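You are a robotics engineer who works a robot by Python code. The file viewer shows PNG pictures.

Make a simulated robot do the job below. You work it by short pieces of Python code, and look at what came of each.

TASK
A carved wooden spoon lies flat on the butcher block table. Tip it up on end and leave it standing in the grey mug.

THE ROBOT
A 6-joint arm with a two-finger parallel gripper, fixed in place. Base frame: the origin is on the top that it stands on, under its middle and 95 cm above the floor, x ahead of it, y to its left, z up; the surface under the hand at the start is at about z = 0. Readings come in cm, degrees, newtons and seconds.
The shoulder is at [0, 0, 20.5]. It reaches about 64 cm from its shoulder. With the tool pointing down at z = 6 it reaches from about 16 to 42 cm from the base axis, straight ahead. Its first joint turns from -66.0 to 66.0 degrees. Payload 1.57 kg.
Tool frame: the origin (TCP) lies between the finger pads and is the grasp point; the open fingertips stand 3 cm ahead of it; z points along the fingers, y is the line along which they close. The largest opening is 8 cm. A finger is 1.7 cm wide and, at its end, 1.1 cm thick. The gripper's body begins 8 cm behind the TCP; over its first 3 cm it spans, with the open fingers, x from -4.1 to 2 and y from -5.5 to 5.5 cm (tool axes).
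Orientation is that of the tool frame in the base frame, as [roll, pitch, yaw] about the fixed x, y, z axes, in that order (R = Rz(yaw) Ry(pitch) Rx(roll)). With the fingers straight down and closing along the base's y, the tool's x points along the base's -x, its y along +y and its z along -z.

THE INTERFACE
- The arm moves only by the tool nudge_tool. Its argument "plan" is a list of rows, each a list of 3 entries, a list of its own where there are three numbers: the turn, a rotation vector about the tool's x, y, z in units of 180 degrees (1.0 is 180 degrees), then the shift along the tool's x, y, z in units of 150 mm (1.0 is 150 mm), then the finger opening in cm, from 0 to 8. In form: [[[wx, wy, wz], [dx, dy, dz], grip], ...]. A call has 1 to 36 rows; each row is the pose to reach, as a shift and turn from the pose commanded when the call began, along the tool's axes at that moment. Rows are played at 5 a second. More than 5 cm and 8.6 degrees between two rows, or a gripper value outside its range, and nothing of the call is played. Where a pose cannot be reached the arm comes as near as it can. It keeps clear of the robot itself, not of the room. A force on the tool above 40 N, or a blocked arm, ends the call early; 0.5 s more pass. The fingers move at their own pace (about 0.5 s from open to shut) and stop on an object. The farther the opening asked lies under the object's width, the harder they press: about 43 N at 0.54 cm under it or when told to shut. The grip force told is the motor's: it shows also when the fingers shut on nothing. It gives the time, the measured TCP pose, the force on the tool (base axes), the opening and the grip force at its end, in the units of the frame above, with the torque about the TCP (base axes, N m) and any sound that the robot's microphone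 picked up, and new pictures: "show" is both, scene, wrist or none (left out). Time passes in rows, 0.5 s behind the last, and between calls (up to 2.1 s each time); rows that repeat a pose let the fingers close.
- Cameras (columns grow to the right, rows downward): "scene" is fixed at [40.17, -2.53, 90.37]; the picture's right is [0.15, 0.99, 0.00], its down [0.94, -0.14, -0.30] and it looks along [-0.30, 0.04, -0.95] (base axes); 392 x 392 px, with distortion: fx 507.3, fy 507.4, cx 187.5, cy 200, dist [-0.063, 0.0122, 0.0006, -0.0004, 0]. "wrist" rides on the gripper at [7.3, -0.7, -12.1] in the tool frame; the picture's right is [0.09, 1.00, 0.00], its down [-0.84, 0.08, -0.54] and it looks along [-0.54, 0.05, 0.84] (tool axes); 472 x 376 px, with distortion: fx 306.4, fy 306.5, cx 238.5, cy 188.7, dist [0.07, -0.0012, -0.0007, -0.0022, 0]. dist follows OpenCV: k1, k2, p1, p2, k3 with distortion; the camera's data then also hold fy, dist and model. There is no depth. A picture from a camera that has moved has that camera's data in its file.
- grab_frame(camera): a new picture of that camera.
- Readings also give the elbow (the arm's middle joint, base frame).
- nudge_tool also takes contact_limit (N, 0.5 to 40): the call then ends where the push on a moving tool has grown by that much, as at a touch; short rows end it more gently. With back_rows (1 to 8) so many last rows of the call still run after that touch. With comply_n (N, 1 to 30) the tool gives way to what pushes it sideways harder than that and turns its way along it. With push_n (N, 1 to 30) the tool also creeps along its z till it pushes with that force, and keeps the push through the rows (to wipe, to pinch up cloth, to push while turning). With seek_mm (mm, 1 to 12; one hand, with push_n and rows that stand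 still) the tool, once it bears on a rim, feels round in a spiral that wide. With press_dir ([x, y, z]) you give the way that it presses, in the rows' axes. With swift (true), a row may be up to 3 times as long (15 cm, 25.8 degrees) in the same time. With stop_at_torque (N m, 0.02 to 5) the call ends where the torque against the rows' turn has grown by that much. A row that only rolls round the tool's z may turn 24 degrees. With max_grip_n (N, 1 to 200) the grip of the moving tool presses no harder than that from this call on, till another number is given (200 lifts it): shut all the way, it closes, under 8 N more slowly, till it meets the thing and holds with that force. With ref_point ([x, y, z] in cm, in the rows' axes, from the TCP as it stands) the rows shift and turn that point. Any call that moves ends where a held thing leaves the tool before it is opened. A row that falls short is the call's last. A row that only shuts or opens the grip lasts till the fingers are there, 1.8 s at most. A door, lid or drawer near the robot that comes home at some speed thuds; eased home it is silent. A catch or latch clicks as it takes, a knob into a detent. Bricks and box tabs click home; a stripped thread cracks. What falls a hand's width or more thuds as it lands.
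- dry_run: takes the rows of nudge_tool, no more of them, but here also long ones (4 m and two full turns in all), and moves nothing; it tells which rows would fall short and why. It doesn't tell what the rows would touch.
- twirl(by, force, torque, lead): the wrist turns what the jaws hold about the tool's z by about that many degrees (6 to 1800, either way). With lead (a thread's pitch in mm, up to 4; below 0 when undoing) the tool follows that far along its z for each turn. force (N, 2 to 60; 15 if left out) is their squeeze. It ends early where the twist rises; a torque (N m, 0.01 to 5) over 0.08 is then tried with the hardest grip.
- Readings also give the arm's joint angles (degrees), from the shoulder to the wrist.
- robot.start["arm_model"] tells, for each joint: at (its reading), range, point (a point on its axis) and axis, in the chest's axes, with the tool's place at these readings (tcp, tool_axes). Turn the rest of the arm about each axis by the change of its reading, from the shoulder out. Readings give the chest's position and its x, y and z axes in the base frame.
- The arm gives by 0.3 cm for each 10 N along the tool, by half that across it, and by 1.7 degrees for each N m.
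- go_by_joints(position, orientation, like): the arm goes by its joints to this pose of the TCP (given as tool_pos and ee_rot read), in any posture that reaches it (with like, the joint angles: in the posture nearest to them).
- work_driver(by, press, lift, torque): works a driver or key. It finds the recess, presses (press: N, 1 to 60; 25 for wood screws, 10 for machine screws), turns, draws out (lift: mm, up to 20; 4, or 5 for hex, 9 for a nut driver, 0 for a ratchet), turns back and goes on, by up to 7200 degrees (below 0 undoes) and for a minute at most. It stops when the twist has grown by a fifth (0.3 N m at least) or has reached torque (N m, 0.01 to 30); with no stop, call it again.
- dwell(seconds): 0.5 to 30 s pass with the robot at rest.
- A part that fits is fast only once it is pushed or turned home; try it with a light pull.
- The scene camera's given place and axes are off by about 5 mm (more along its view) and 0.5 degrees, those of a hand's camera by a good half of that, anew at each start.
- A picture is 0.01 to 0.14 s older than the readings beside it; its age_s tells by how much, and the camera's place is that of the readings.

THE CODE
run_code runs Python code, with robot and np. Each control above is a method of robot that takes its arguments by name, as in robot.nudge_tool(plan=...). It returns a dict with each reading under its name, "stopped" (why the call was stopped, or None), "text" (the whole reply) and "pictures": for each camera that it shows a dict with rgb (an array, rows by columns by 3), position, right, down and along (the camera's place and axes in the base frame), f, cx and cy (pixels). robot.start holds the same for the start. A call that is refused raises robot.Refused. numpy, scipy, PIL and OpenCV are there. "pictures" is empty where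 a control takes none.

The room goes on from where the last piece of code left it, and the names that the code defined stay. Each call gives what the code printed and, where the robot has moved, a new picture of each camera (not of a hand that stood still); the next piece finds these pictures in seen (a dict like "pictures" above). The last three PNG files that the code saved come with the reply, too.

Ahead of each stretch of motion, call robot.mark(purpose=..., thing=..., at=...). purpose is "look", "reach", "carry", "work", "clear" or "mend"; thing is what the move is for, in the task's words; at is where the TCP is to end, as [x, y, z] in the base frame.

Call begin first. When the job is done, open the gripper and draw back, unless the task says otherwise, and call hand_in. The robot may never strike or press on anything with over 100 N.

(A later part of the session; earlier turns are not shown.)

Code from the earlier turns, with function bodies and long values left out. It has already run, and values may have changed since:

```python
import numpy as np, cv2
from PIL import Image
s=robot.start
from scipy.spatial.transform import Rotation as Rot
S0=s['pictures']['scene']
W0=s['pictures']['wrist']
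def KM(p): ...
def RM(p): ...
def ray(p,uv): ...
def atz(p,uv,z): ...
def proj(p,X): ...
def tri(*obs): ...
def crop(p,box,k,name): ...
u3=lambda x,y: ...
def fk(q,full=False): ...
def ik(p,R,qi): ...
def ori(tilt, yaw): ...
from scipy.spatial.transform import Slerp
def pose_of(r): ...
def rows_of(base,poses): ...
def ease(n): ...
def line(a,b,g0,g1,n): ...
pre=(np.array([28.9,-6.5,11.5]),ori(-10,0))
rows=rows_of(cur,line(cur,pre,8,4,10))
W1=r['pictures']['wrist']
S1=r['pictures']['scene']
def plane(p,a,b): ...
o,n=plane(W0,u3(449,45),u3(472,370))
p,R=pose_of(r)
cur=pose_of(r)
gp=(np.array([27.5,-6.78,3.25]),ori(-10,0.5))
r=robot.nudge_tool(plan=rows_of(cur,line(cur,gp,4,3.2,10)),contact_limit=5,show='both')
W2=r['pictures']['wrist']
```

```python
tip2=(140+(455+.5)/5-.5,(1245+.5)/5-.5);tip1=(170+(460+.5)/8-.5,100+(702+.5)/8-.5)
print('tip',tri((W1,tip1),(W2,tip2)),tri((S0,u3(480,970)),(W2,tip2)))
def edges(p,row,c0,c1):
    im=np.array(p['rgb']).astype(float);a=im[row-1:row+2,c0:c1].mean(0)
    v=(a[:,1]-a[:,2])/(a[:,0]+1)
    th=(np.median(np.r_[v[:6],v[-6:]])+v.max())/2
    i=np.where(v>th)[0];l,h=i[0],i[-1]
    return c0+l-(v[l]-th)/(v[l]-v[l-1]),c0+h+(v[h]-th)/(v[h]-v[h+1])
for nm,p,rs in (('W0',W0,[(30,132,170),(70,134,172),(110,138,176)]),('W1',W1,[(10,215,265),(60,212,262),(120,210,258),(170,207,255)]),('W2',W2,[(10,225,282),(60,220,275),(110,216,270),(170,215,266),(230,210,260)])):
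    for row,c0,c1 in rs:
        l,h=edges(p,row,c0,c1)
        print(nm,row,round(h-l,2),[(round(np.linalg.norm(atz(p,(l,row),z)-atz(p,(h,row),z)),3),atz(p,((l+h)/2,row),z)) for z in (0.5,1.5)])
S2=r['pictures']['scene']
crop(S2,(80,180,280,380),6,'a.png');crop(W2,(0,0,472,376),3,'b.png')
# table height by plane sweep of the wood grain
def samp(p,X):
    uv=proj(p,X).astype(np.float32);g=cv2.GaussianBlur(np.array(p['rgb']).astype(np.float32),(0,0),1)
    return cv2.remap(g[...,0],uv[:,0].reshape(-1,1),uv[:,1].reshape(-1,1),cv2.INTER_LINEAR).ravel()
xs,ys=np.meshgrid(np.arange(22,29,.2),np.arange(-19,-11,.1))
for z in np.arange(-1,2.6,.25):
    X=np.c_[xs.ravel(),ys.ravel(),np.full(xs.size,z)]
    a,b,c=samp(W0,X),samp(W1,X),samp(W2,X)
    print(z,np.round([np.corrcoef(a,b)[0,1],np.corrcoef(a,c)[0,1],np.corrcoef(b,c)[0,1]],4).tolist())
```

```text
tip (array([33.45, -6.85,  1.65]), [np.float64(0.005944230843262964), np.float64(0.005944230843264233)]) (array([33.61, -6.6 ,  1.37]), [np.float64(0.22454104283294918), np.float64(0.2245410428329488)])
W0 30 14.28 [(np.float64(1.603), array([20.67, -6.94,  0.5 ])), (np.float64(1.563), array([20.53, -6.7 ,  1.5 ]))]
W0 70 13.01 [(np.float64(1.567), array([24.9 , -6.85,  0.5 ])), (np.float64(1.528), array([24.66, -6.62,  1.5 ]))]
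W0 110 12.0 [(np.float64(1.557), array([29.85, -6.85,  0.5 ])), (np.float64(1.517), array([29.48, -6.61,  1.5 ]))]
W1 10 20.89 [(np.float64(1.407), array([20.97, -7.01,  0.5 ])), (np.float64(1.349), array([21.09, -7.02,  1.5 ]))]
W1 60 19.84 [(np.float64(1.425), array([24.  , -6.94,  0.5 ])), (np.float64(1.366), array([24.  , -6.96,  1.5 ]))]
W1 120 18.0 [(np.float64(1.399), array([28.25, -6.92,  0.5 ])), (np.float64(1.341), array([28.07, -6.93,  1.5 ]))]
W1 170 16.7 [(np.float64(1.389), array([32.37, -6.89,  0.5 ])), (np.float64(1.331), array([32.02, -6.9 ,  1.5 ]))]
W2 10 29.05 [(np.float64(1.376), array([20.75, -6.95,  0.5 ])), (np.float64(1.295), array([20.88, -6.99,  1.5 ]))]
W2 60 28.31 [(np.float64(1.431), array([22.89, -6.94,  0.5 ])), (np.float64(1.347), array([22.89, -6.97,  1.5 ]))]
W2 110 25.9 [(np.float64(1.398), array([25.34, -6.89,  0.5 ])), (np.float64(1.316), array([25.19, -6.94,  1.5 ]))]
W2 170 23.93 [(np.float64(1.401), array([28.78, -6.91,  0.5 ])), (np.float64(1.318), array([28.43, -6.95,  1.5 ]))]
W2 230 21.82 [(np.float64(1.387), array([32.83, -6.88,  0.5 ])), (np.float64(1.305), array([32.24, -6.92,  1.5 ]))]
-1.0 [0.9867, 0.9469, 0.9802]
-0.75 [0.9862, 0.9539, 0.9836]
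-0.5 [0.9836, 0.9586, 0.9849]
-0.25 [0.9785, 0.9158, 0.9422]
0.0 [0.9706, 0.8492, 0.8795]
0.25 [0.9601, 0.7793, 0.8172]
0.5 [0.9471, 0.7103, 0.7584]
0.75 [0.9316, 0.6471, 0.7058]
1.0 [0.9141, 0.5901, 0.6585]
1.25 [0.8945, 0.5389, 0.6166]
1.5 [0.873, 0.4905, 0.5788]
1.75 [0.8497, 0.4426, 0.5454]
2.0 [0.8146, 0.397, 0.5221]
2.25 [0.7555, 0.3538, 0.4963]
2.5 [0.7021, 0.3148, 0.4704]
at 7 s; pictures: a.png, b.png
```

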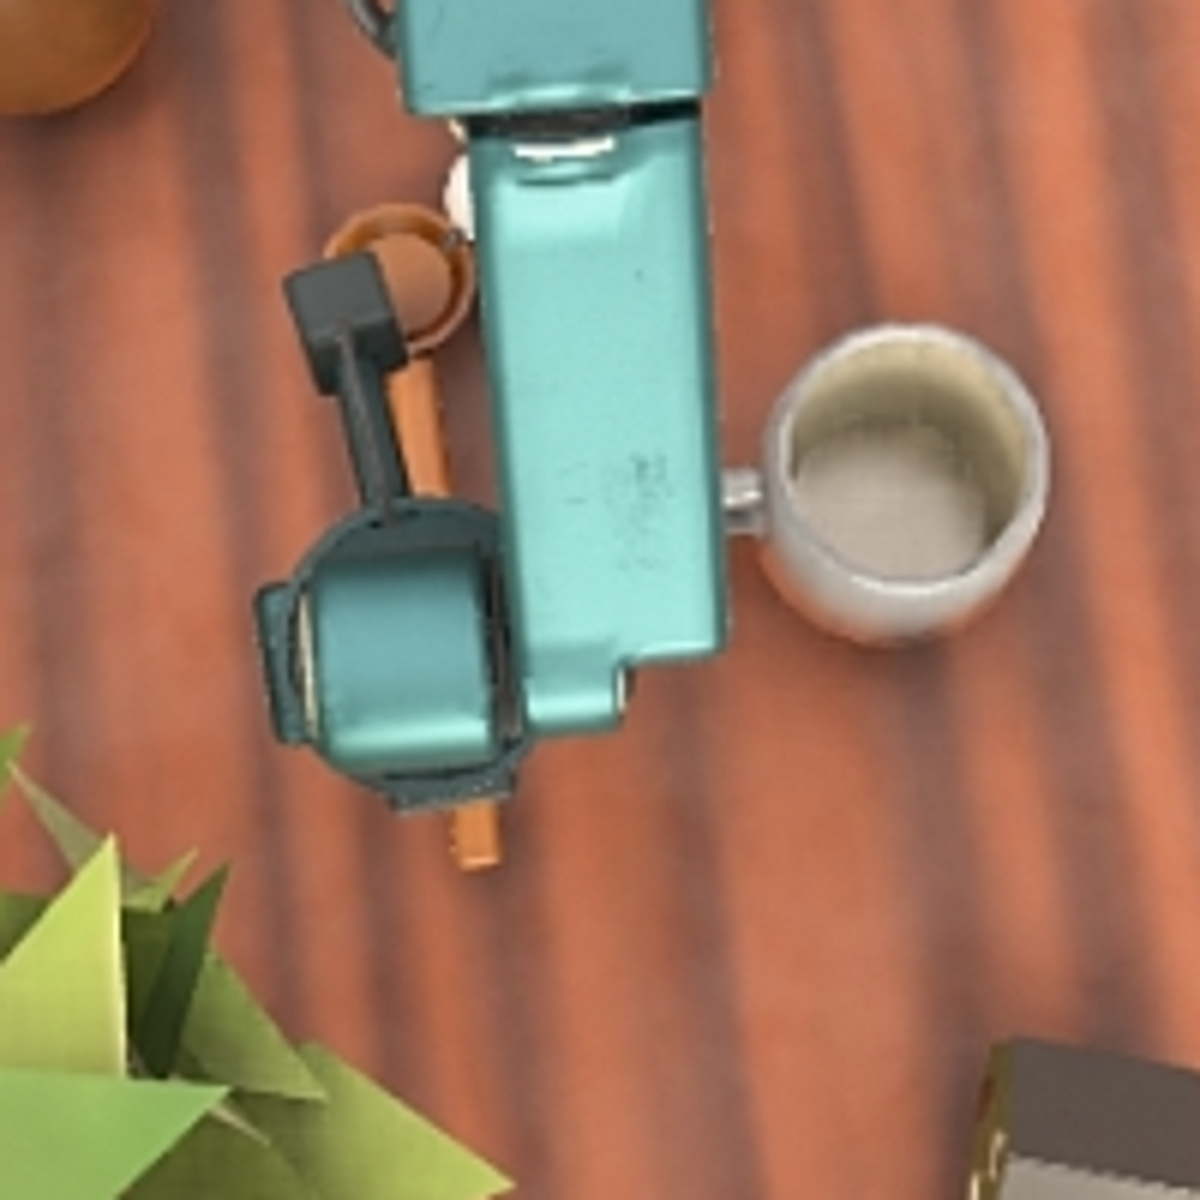

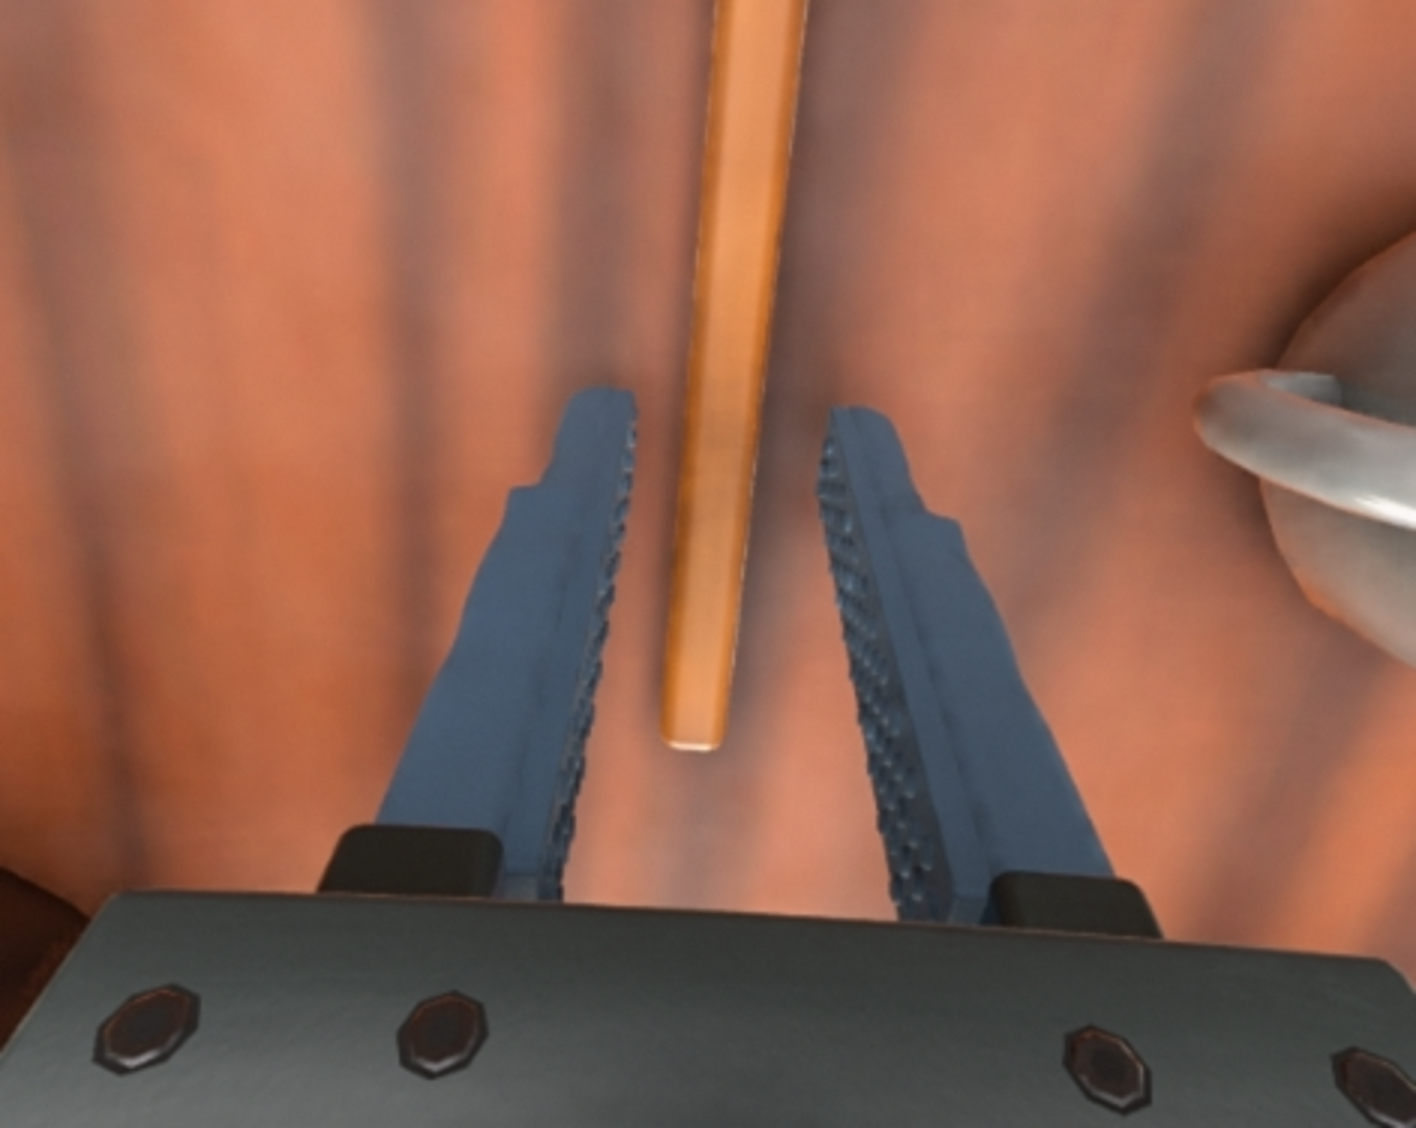

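```python
from scipy.ndimage import map_coordinates,gaussian_filter
from scipy.optimize import minimize
def prep(p,sg):
    g=np.log(np.array(p['rgb']).astype(float)[...,0]+1)-np.log(np.array(p['rgb']).astype(float)[...,2]+1);return gaussian_filter(g,sg)
def sm(p,g,X):
    uv=proj(p,X);return map_coordinates(g,[uv[:,1],uv[:,0]],order=1,mode='nearest')
g1,g2,g0=prep(W1,1.5),prep(W2,2.1),prep(W0,1)
pix=[(u,v) for u in range(10,150,3) for v in range(20,170,5)]+[(u,v) for u in range(310,390,3) for v in range(20,90,5)]
rs=[ray(W2,uv) for uv in pix];o=rs[0][0];D=np.array([d for _,d in rs]);val=np.array([g2[v,u] for u,v in pix])
for p_,g_ in ((W1,g1),(W0,g0)):
  for z in np.arange(-1.5,2.1,.5):
    X=o+D*((z-o[2])/D[:,2:3])
    best=max((np.corrcoef(val,sm(p_,g_,X+[0,dy,0]))[0,1],dy) for dy in np.arange(-.6,.61,.02))
    print(z,'%.4f %.2f'%best)
f=robot.grab_frame(camera='wrist');print(f['text'])
W2b=f['pictures']['wrist'];crop(W2b,(150,90,340,210),7,'a.png')
```

```text
-1.5 0.9686 0.12
-1.0 0.9745 0.06
-0.5 0.9783 0.02
0.0 0.9797 -0.02
0.5 0.9783 -0.06
1.0 0.9737 -0.10
1.5 0.9656 -0.12
2.0 0.9540 -0.16
-1.5 0.8542 0.04
-1.0 0.8756 0.06
-0.5 0.8930 0.10
0.0 0.9056 0.12
0.5 0.9119 0.16
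1.0 0.9110 0.20
1.5 0.9027 0.24
2.0 0.8882 0.30
taken
at 7 s; pictures: a.png
```

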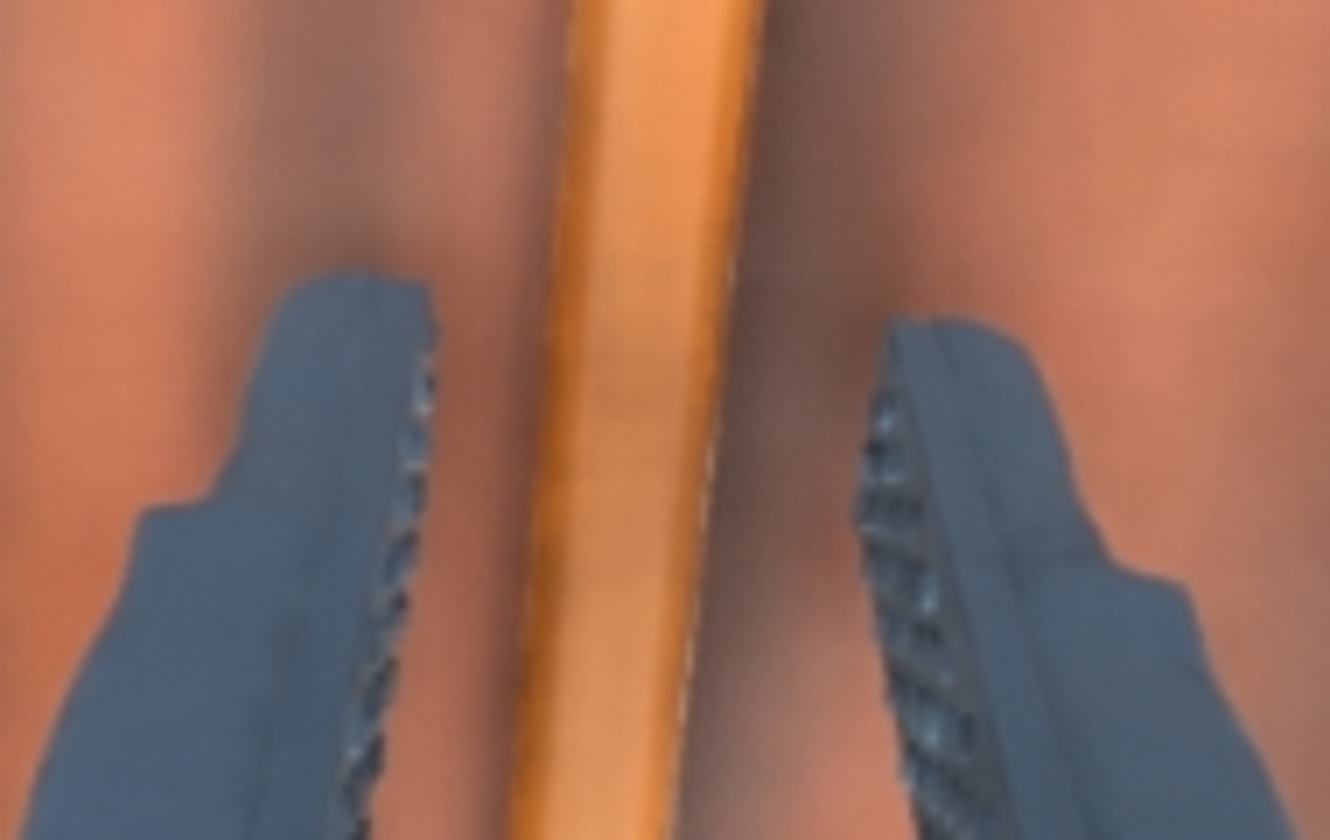

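```python
cur=pose_of(r)
gp=(np.array([27.62,-6.93,3.35]),cur[1])
robot.mark(purpose='reach',thing='wooden spoon',at=gp[0].tolist())
r=robot.nudge_tool(plan=rows_of(cur,line(cur,gp,3.2,3.2,5)),contact_limit=6,show='both');print(r['text'])
W3=r['pictures']['wrist'];crop(W3,(150,90,340,210),7,'a.png')
```

```text
time_s: 7.8
tool_pos: [27.79, -6.88, 4.37]
ee_rot: [-179.5, -9.9, -179.5]
force: [-0.1, 0.3, -1.1]
wrist_torque: [-0.04, 0.02, -0.02]
opening: 3.19
grasp_force: 0.0
joint angles: [4.6, 38.7, 0.0, 94.1, -1.6, 57.0, -4.1]
elbow: [15.75, -1.18, 36.81]
joints allow a turn about the tool's z of: [170.0, -160.0]
chest position: [-0.01, 0.03, 20.51]
chest axes: [[1.0, 0.0, 0.0], [0.0, 1.0, 0.0], [0.0, 0.0, 1.0]]
stopped in row 4: the force on the tool changed by as much as was asked; the commanded pose now lies on the row's line, as far along as the tool got
at 8 s; pictures: scene, wrist, a.png
```

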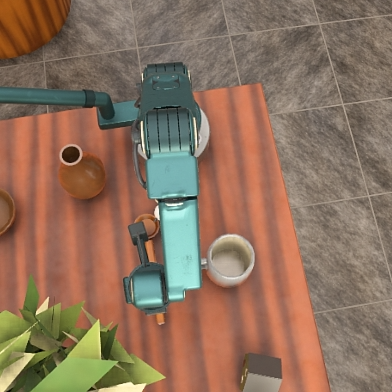

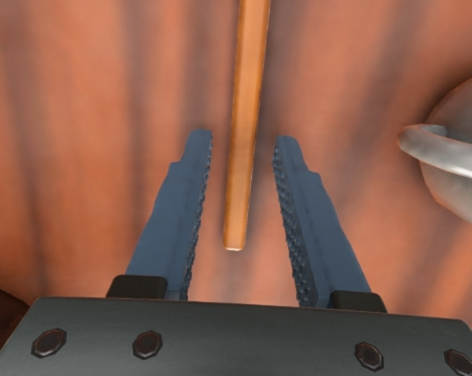

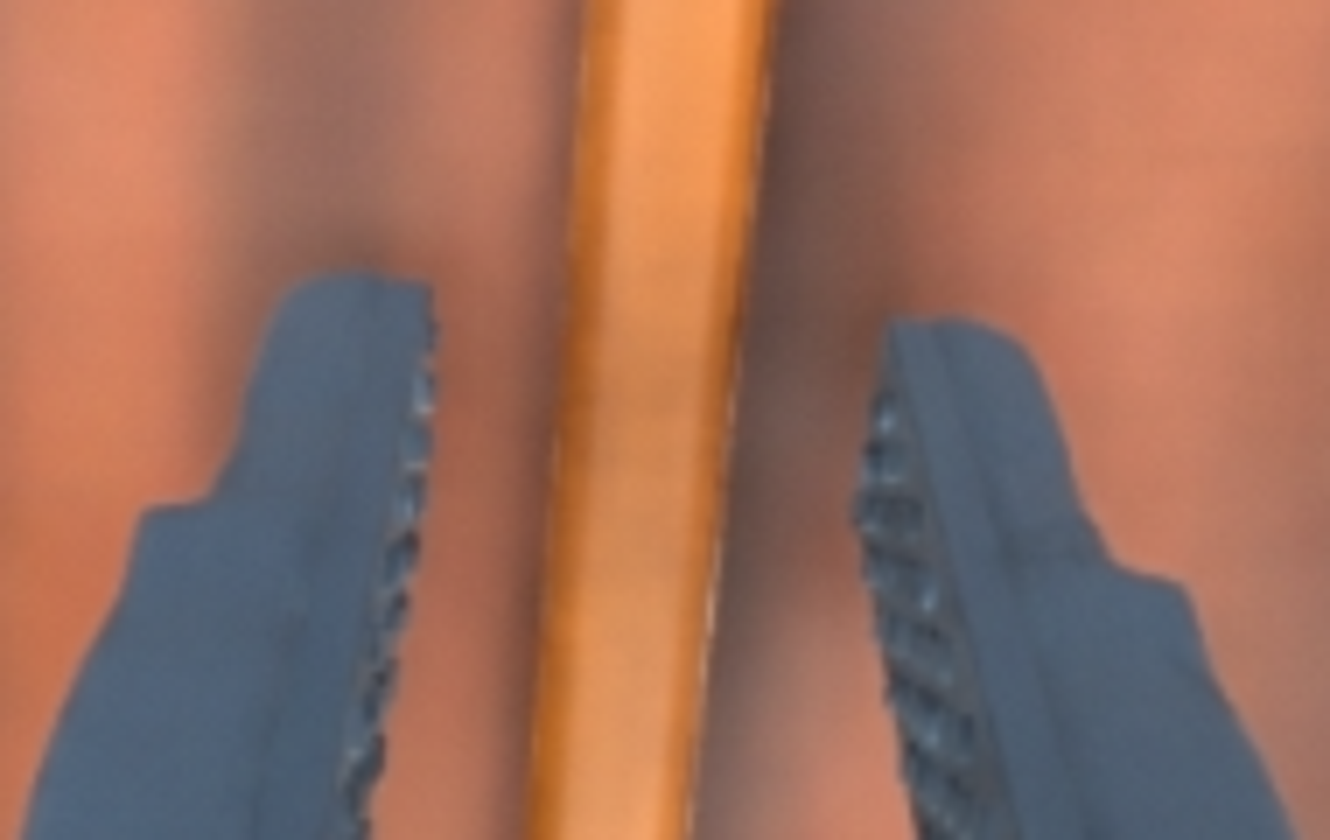

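```python
robot.mark(purpose='reach',thing='wooden spoon',at=list(r['tool_pos']))
r=robot.nudge_tool(plan=[[[0,0,0],[0,0,0],0]],show='both');print(r['text'])
W4=r['pictures']['wrist'];crop(W4,(150,90,340,210),7,'a.png');G=pose_of(r)
```

```text
time_s: 8.3
tool_pos: [27.81, -6.88, 4.42]
ee_rot: [-179.4, -9.8, -179.5]
force: [0.6, 0.0, 2.6]
mean force: [0.15, 0.04, 1.99]
wrist_torque: [0.03, -0.04, 0.0]
opening: 0.0
grasp_force: 33.2
joint angles: [4.6, 38.6, 0.0, 94.1, -1.7, 57.1, -4.1]
elbow: [16.01, -1.3, 37.0]
joints allow a turn about the tool's z of: [170.0, -160.0]
chest position: [-0.01, 0.03, 20.51]
chest axes: [[1.0, 0.0, 0.0], [0.0, 1.0, 0.0], [0.0, 0.0, 1.0]]
at 8 s; pictures: scene, wrist, a.png
```

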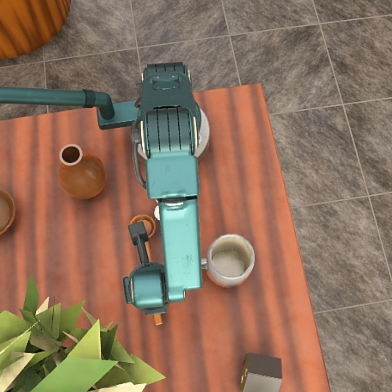

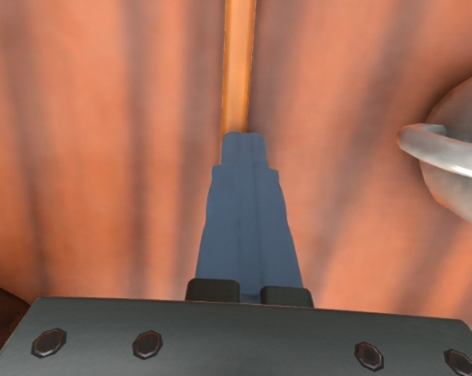

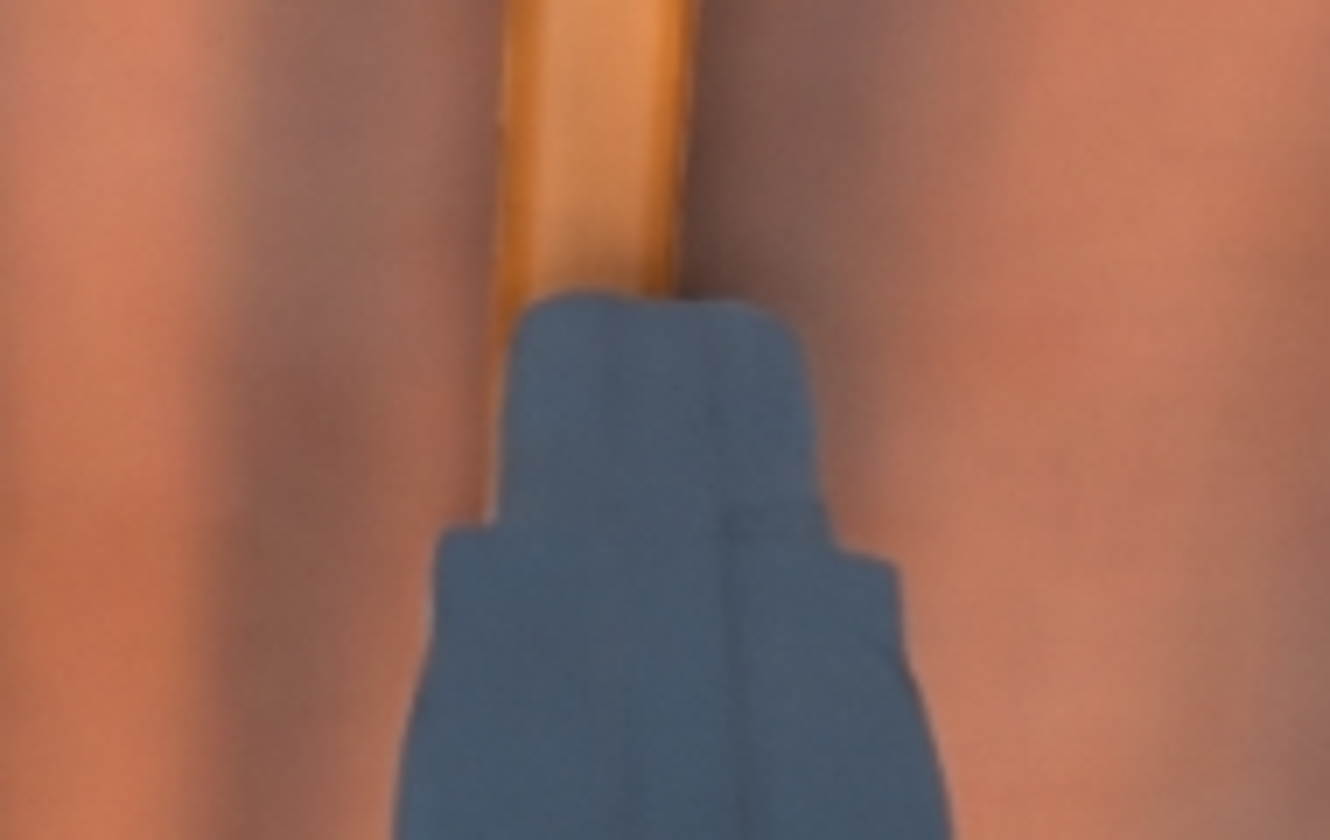

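```python
S4=r['pictures']['scene']
A=lambda p:np.array(p['rgb']).astype(float)
def dif(a,b,k=4):
    a=A(a);b=A(b);b=b*a.mean((0,1))/b.mean((0,1));return np.clip(128+k*gaussian_filter(b-a,(.7,.7,0)),0,255).astype(np.uint8)
Image.fromarray(dif(W2b,W3)).resize((1416,1128),Image.BICUBIC).save('a.png')
Image.fromarray(np.hstack([dif(S0,S2,3),dif(S2,S4,3)])).resize((1568,784),Image.BICUBIC).save('b.png')
crop(S4,(80,180,280,380),6,'c.png')
```

```text
at 8 s; pictures: a.png, b.png, c.png
```

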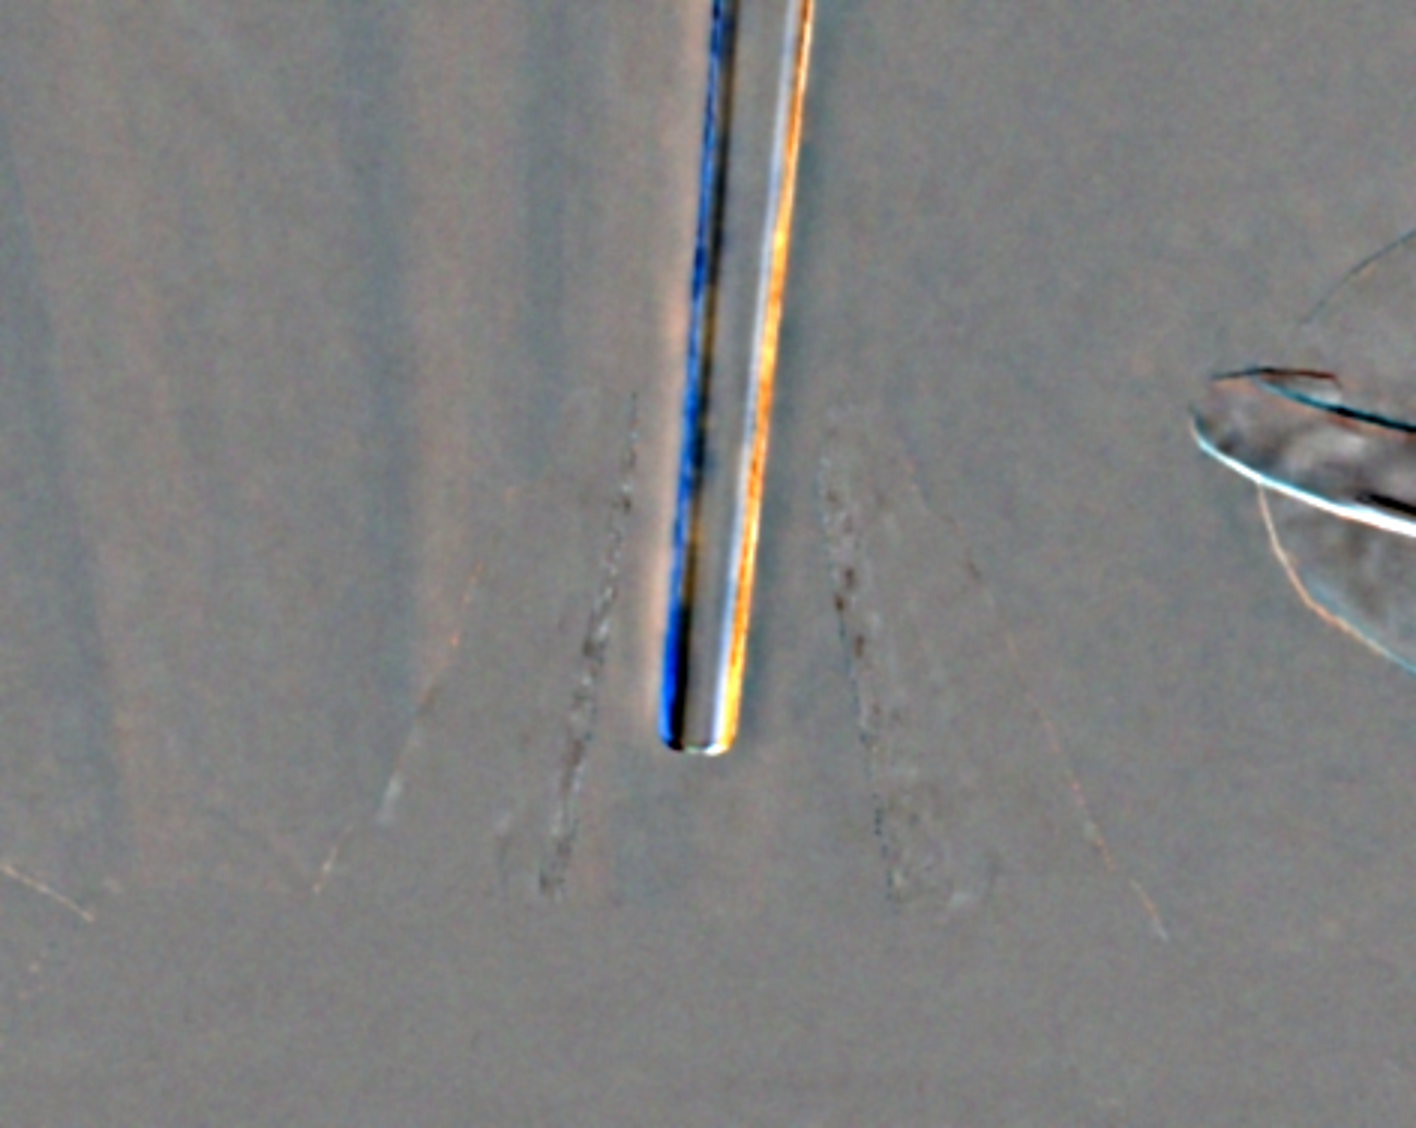

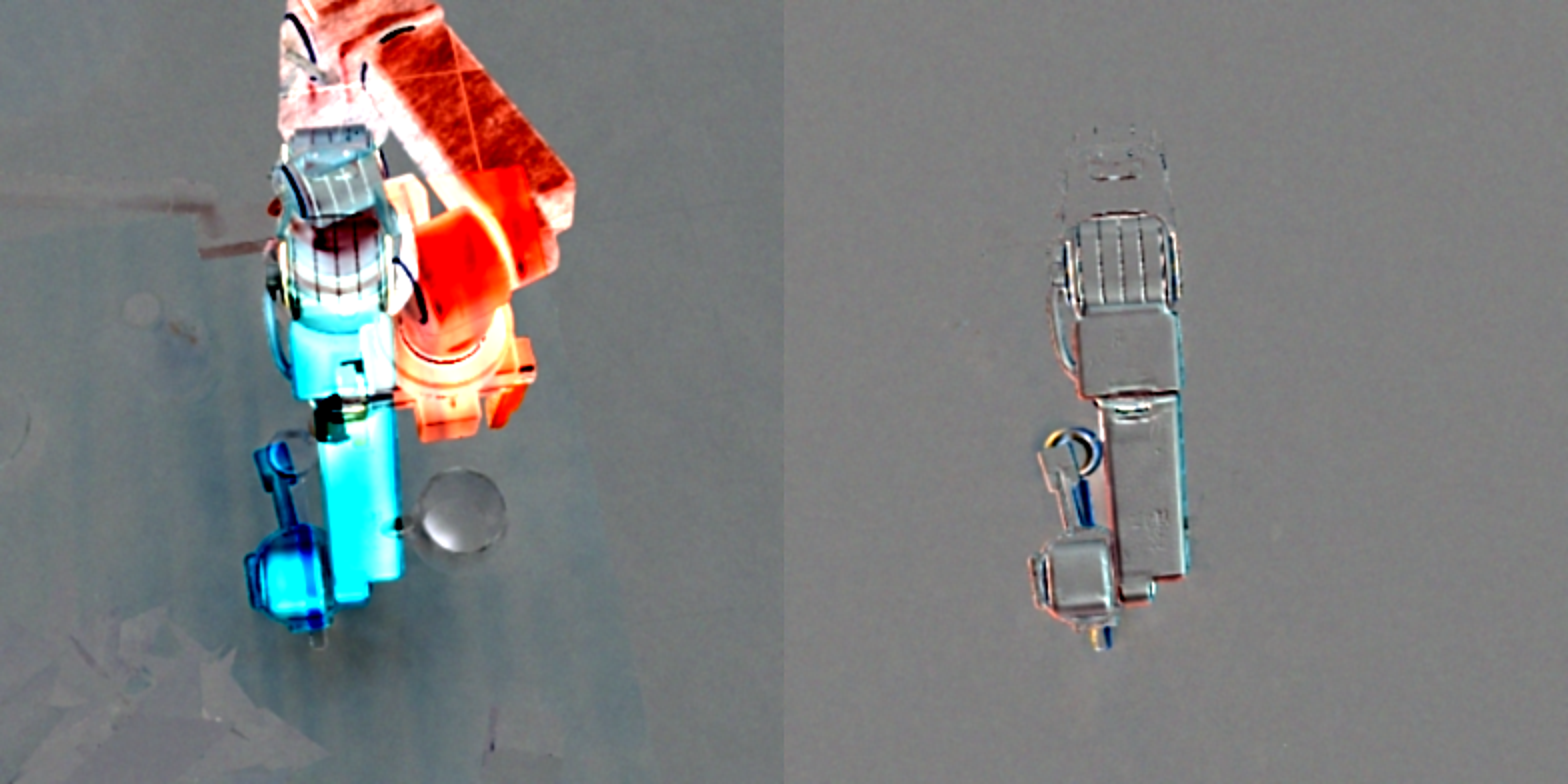

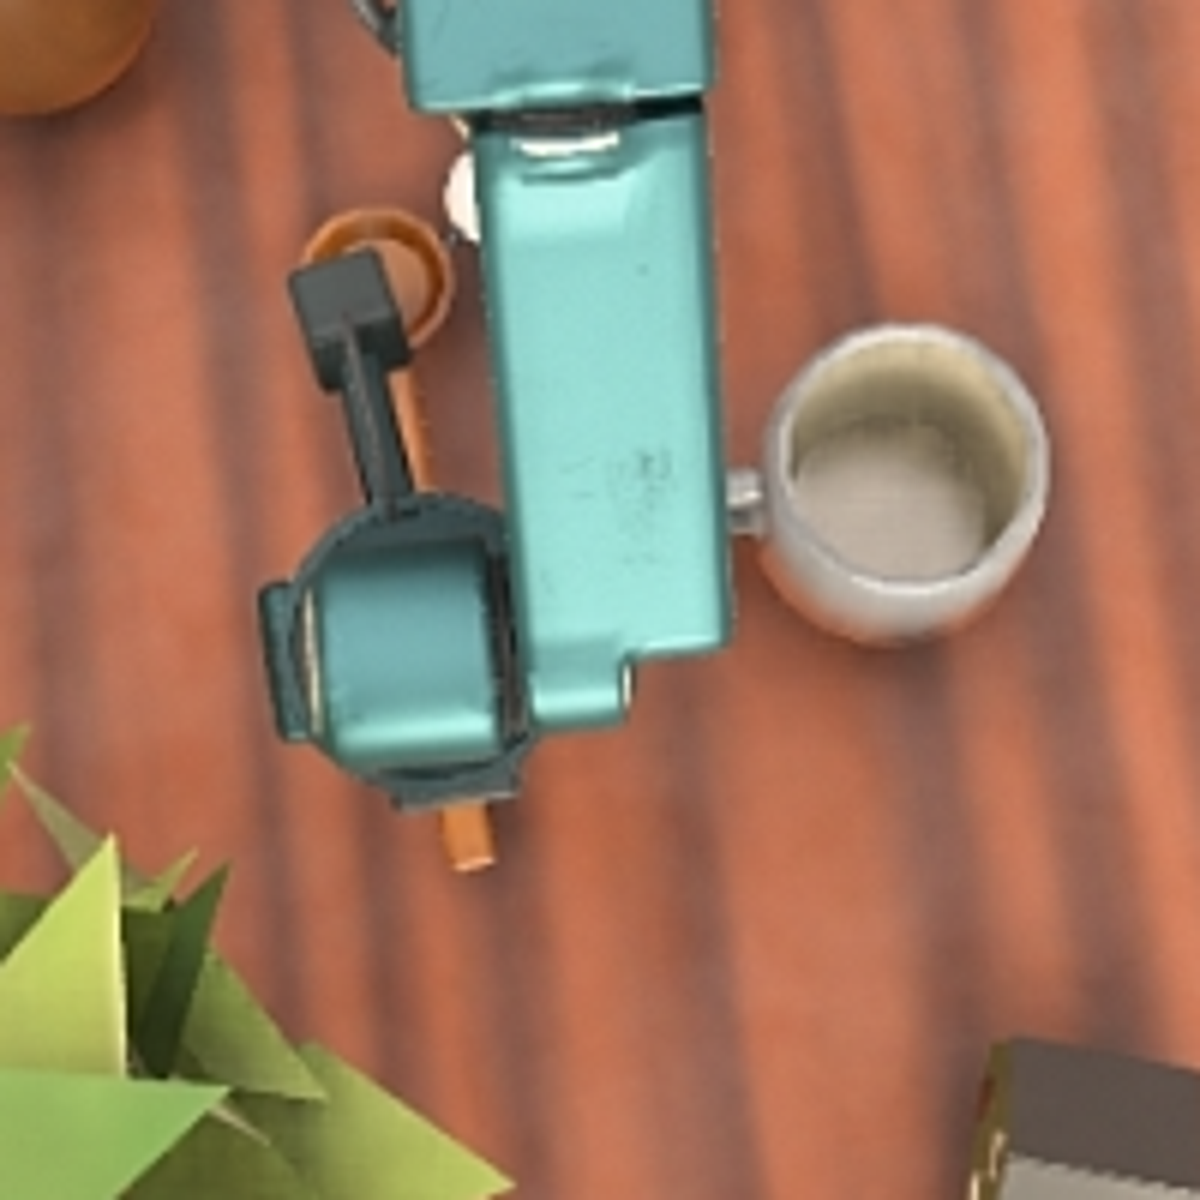

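```python
pts=[]
for row in (10,60,110):
    l,h=edges(W4,row,208,270);pts.append(atz(W4,((l+h)/2,row),0.8));print(l,h,pts[-1])
pts=np.array(pts);k=np.polyfit(pts[:,0],pts[:,1],1);yaw=np.degrees(np.arctan(k[0]));yy=np.polyval(k,27.6);print(yaw,yy)
assert abs(yaw)<5 and -7.9<yy<-7
cur=pose_of(r)
up=(cur[0]+[0.05,0,0.4],cur[1]);mid=(np.array([27.86,yy,4.8]),ori(-10,yaw));gp=(np.array([27.6,yy,3.35]),ori(-10,yaw))
poses=[(up[0],up[1],0)]+line(up,mid,6,6,3)+line(mid,gp,6,6,5)
robot.mark(purpose='mend',thing='wooden spoon',at=gp[0].tolist())
r=robot.nudge_tool(plan=rows_of(cur,poses),contact_limit=6,show='both');print(r['text'])
W5=r['pictures']['wrist'];crop(W5,(130,70,360,230),6,'a.png')
```

```text
224.96015517862512 254.3401385310998 [20.75 -7.49  0.8 ]
223.16168610858688 250.77230581252687 [22.85 -7.41  0.8 ]
220.99291998426622 247.2004780266767 [25.27 -7.32  0.8 ]
2.053488813760031 -7.238277325251194
time_s: 10.6
tool_pos: [27.45, -7.13, 3.26]
ee_rot: [180.0, -10.3, -178.3]
force: [0.0, 0.4, 0.0]
wrist_torque: [0.01, -0.01, 0.02]
opening: 6.02
grasp_force: 0.0
joint angles: [5.4, 40.4, 0.0, 94.8, -1.4, 55.0, -6.2]
elbow: [16.28, -1.41, 36.12]
joints allow a turn about the tool's z of: [180.0, -160.0]
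chest position: [-0.01, 0.03, 20.51]
chest axes: [[1.0, 0.0, 0.0], [0.0, 1.0, 0.0], [0.0, 0.0, 1.0]]
at 11 s; pictures: scene, wrist, a.png
```

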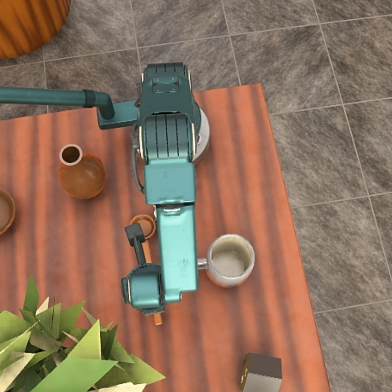

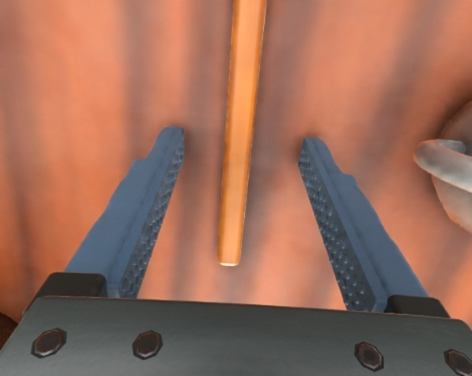

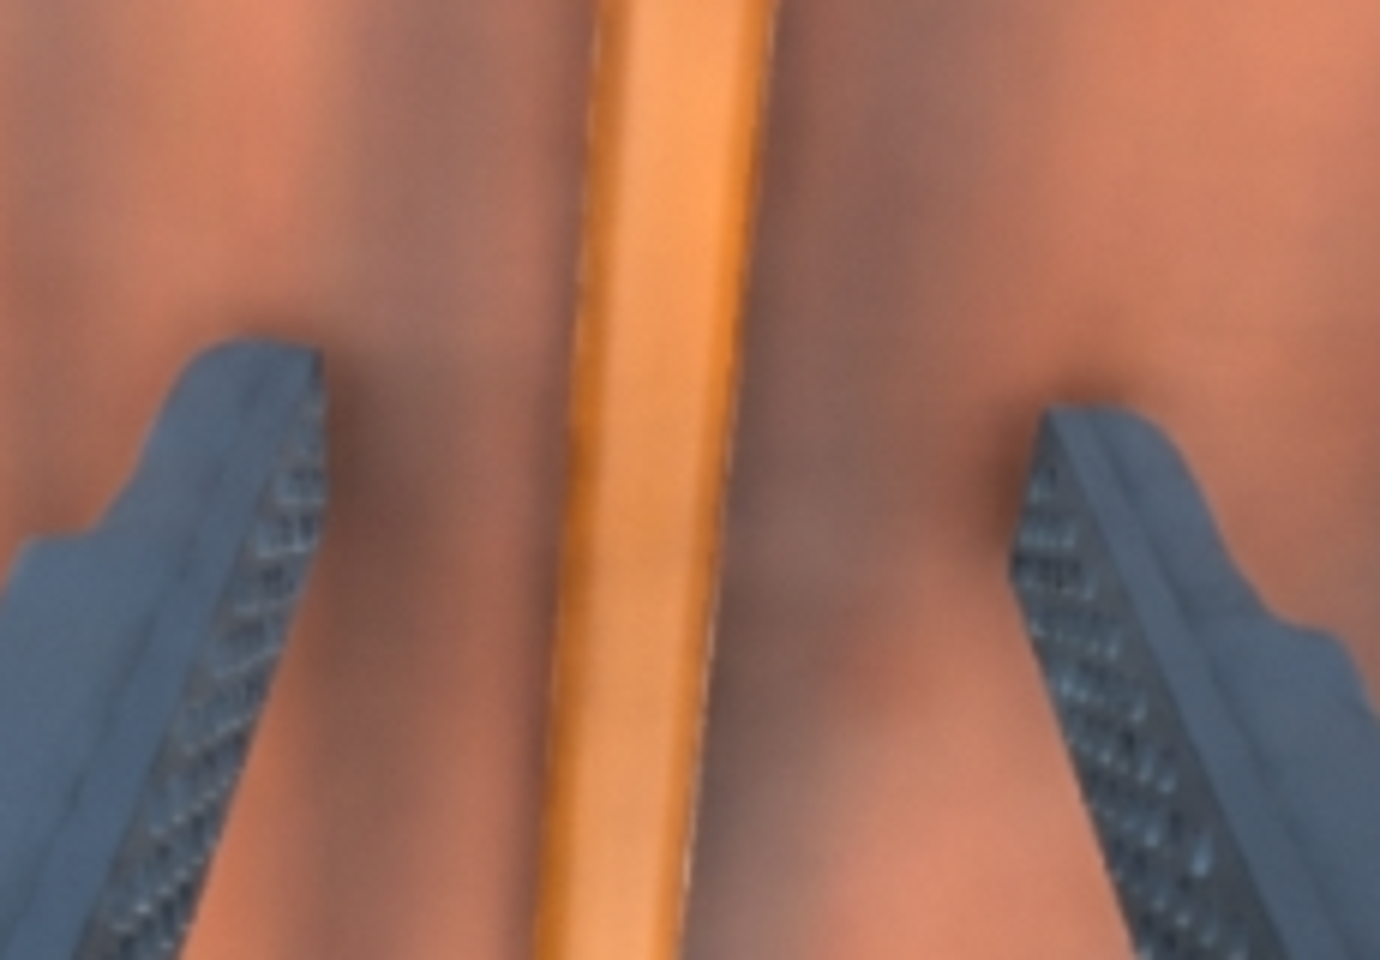

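```python
robot.mark(purpose='reach',thing='wooden spoon',at=list(r['tool_pos']))
r=robot.nudge_tool(plan=[[[0,0,0],[0,0,0],0]],max_grip_n=40,show='both');print(r['text'])
W6=r['pictures']['wrist'];S6=r['pictures']['scene'];crop(W6,(130,0,360,290),4,'a.png');G=pose_of(r);crop(S6,(80,180,280,380),6,'c.png')
```

```text
time_s: 11.6
tool_pos: [27.56, -7.17, 3.3]
ee_rot: [179.7, -10.1, -178.1]
force: [0.0, 0.9, 0.9]
mean force: [0.17, -0.09, -0.23]
wrist_torque: [-0.04, -0.01, 0.0]
opening: 2.88
grasp_force: 42.8
joint angles: [5.6, 40.4, 0.0, 94.8, -1.3, 54.9, -6.7]
elbow: [16.28, -1.41, 36.12]
joints allow a turn about the tool's z of: [180.0, -160.0]
chest position: [-0.01, 0.03, 20.51]
chest axes: [[1.0, 0.0, 0.0], [0.0, 1.0, 0.0], [0.0, 0.0, 1.0]]
at 12 s; pictures: scene, wrist, a.png, c.png
```

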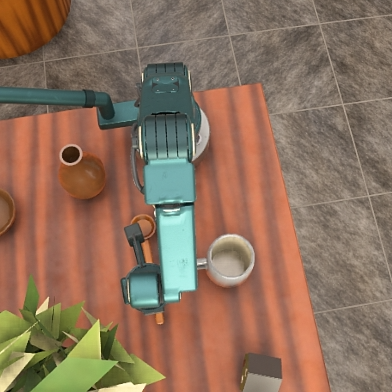

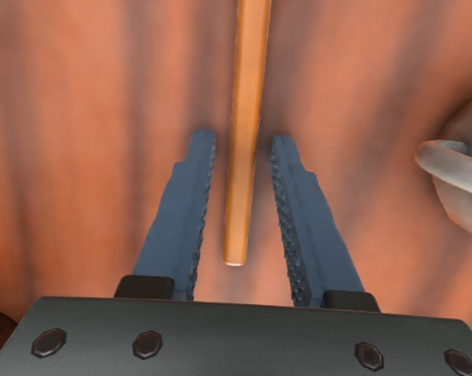

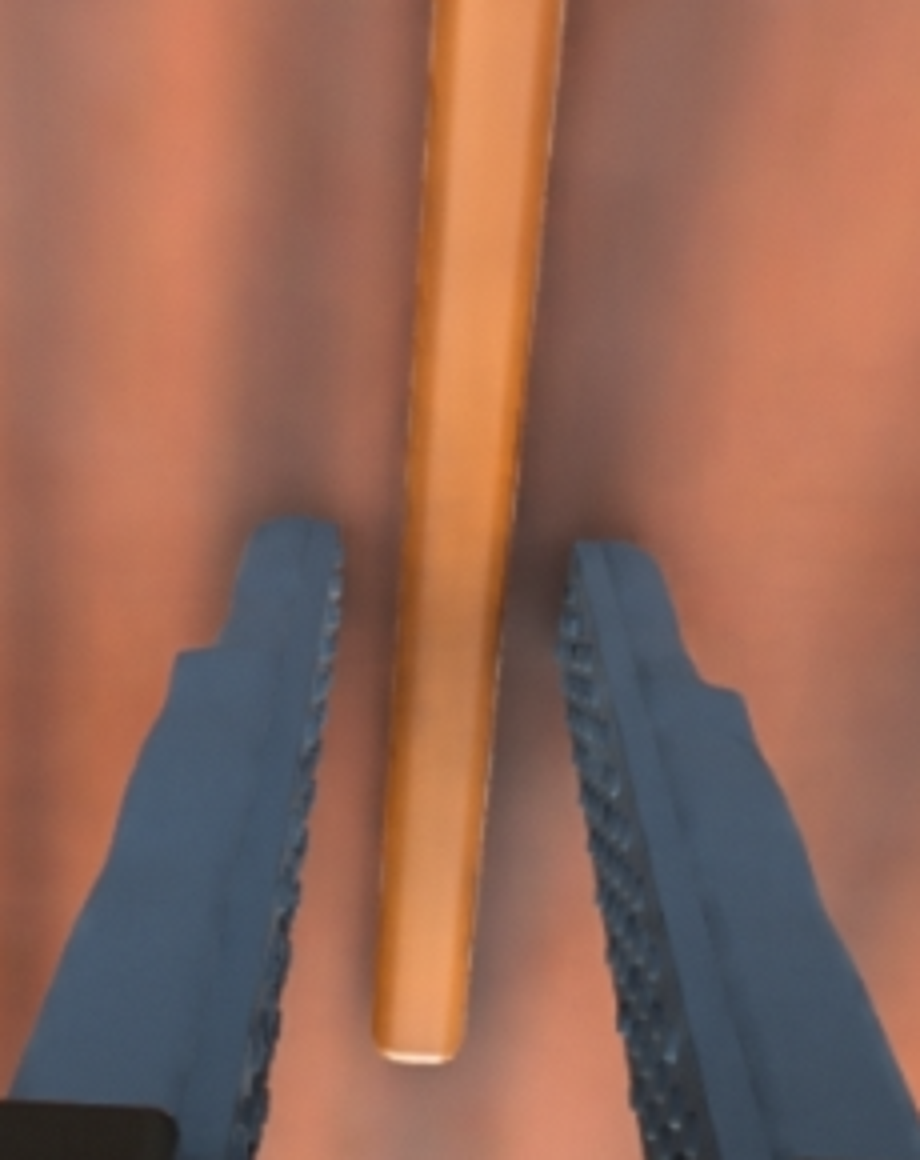

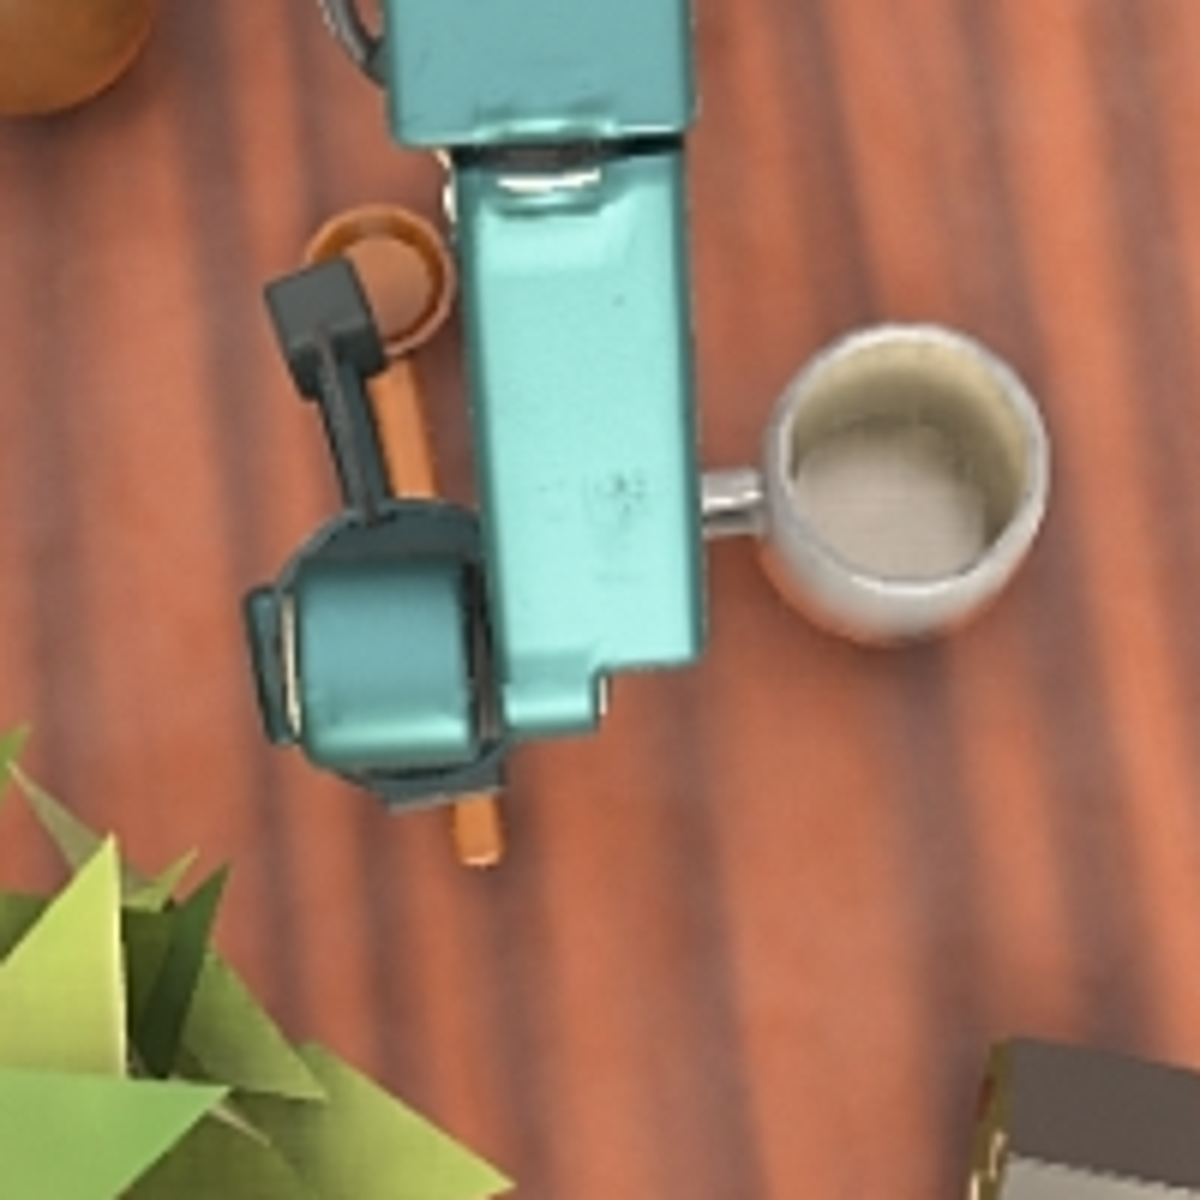

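```python
T=lambda X:G[1].T@(np.array(X)-G[0])
b_end,b_ctr,h_tip=T([14.0,-7.65,1.6]),T([16.3,-7.55,1.0]),T([33.6,-6.95,0.8]);print(b_end,b_ctr,h_tip)
cur=pose_of(r)
lift=(np.array([27.8,-6.9,15.5]),ori(-3,8))
robot.mark(purpose='carry',thing='wooden spoon',at=lift[0].tolist())
r=robot.nudge_tool(plan=rows_of(cur,line(cur,lift,0,0,9)),show='both');print(r['text'])
W7=r['pictures']['wrist'];S7=r['pictures']['scene'];crop(W7,(130,0,360,290),4,'a.png');crop(S7,(80,160,280,360),6,'c.png')
p,R=pose_of(r);print((proj(S7,[p+R@v for v in (b_end,b_ctr,h_tip)])-[80,160])*6)
```

```text
[13.06 -0.05  4.05] [10.69 -0.03  4.24] [-6.39  0.01  1.4 ]
time_s: 13.8
tool_pos: [27.67, -7.04, 15.45]
ee_rot: [179.8, -3.3, -172.0]
force: [-0.2, -0.9, -0.9]
wrist_torque: [0.02, 0.03, -0.03]
opening: 2.88
grasp_force: 43.0
joint angles: [5.4, 21.3, 0.0, 87.5, -0.6, 74.4, -13.3]
elbow: [10.51, -0.91, 40.75]
joints allow a turn about the tool's z of: [180.0, -160.0]
chest position: [-0.01, 0.03, 20.51]
chest axes: [[1.0, 0.0, 0.0], [0.0, 1.0, 0.0], [0.0, 0.0, 1.0]]
[[271.67 248.13]
 [295.55 331.99]
 [462.93 955.66]]
at 14 s; pictures: scene, wrist, a.png, c.png
```

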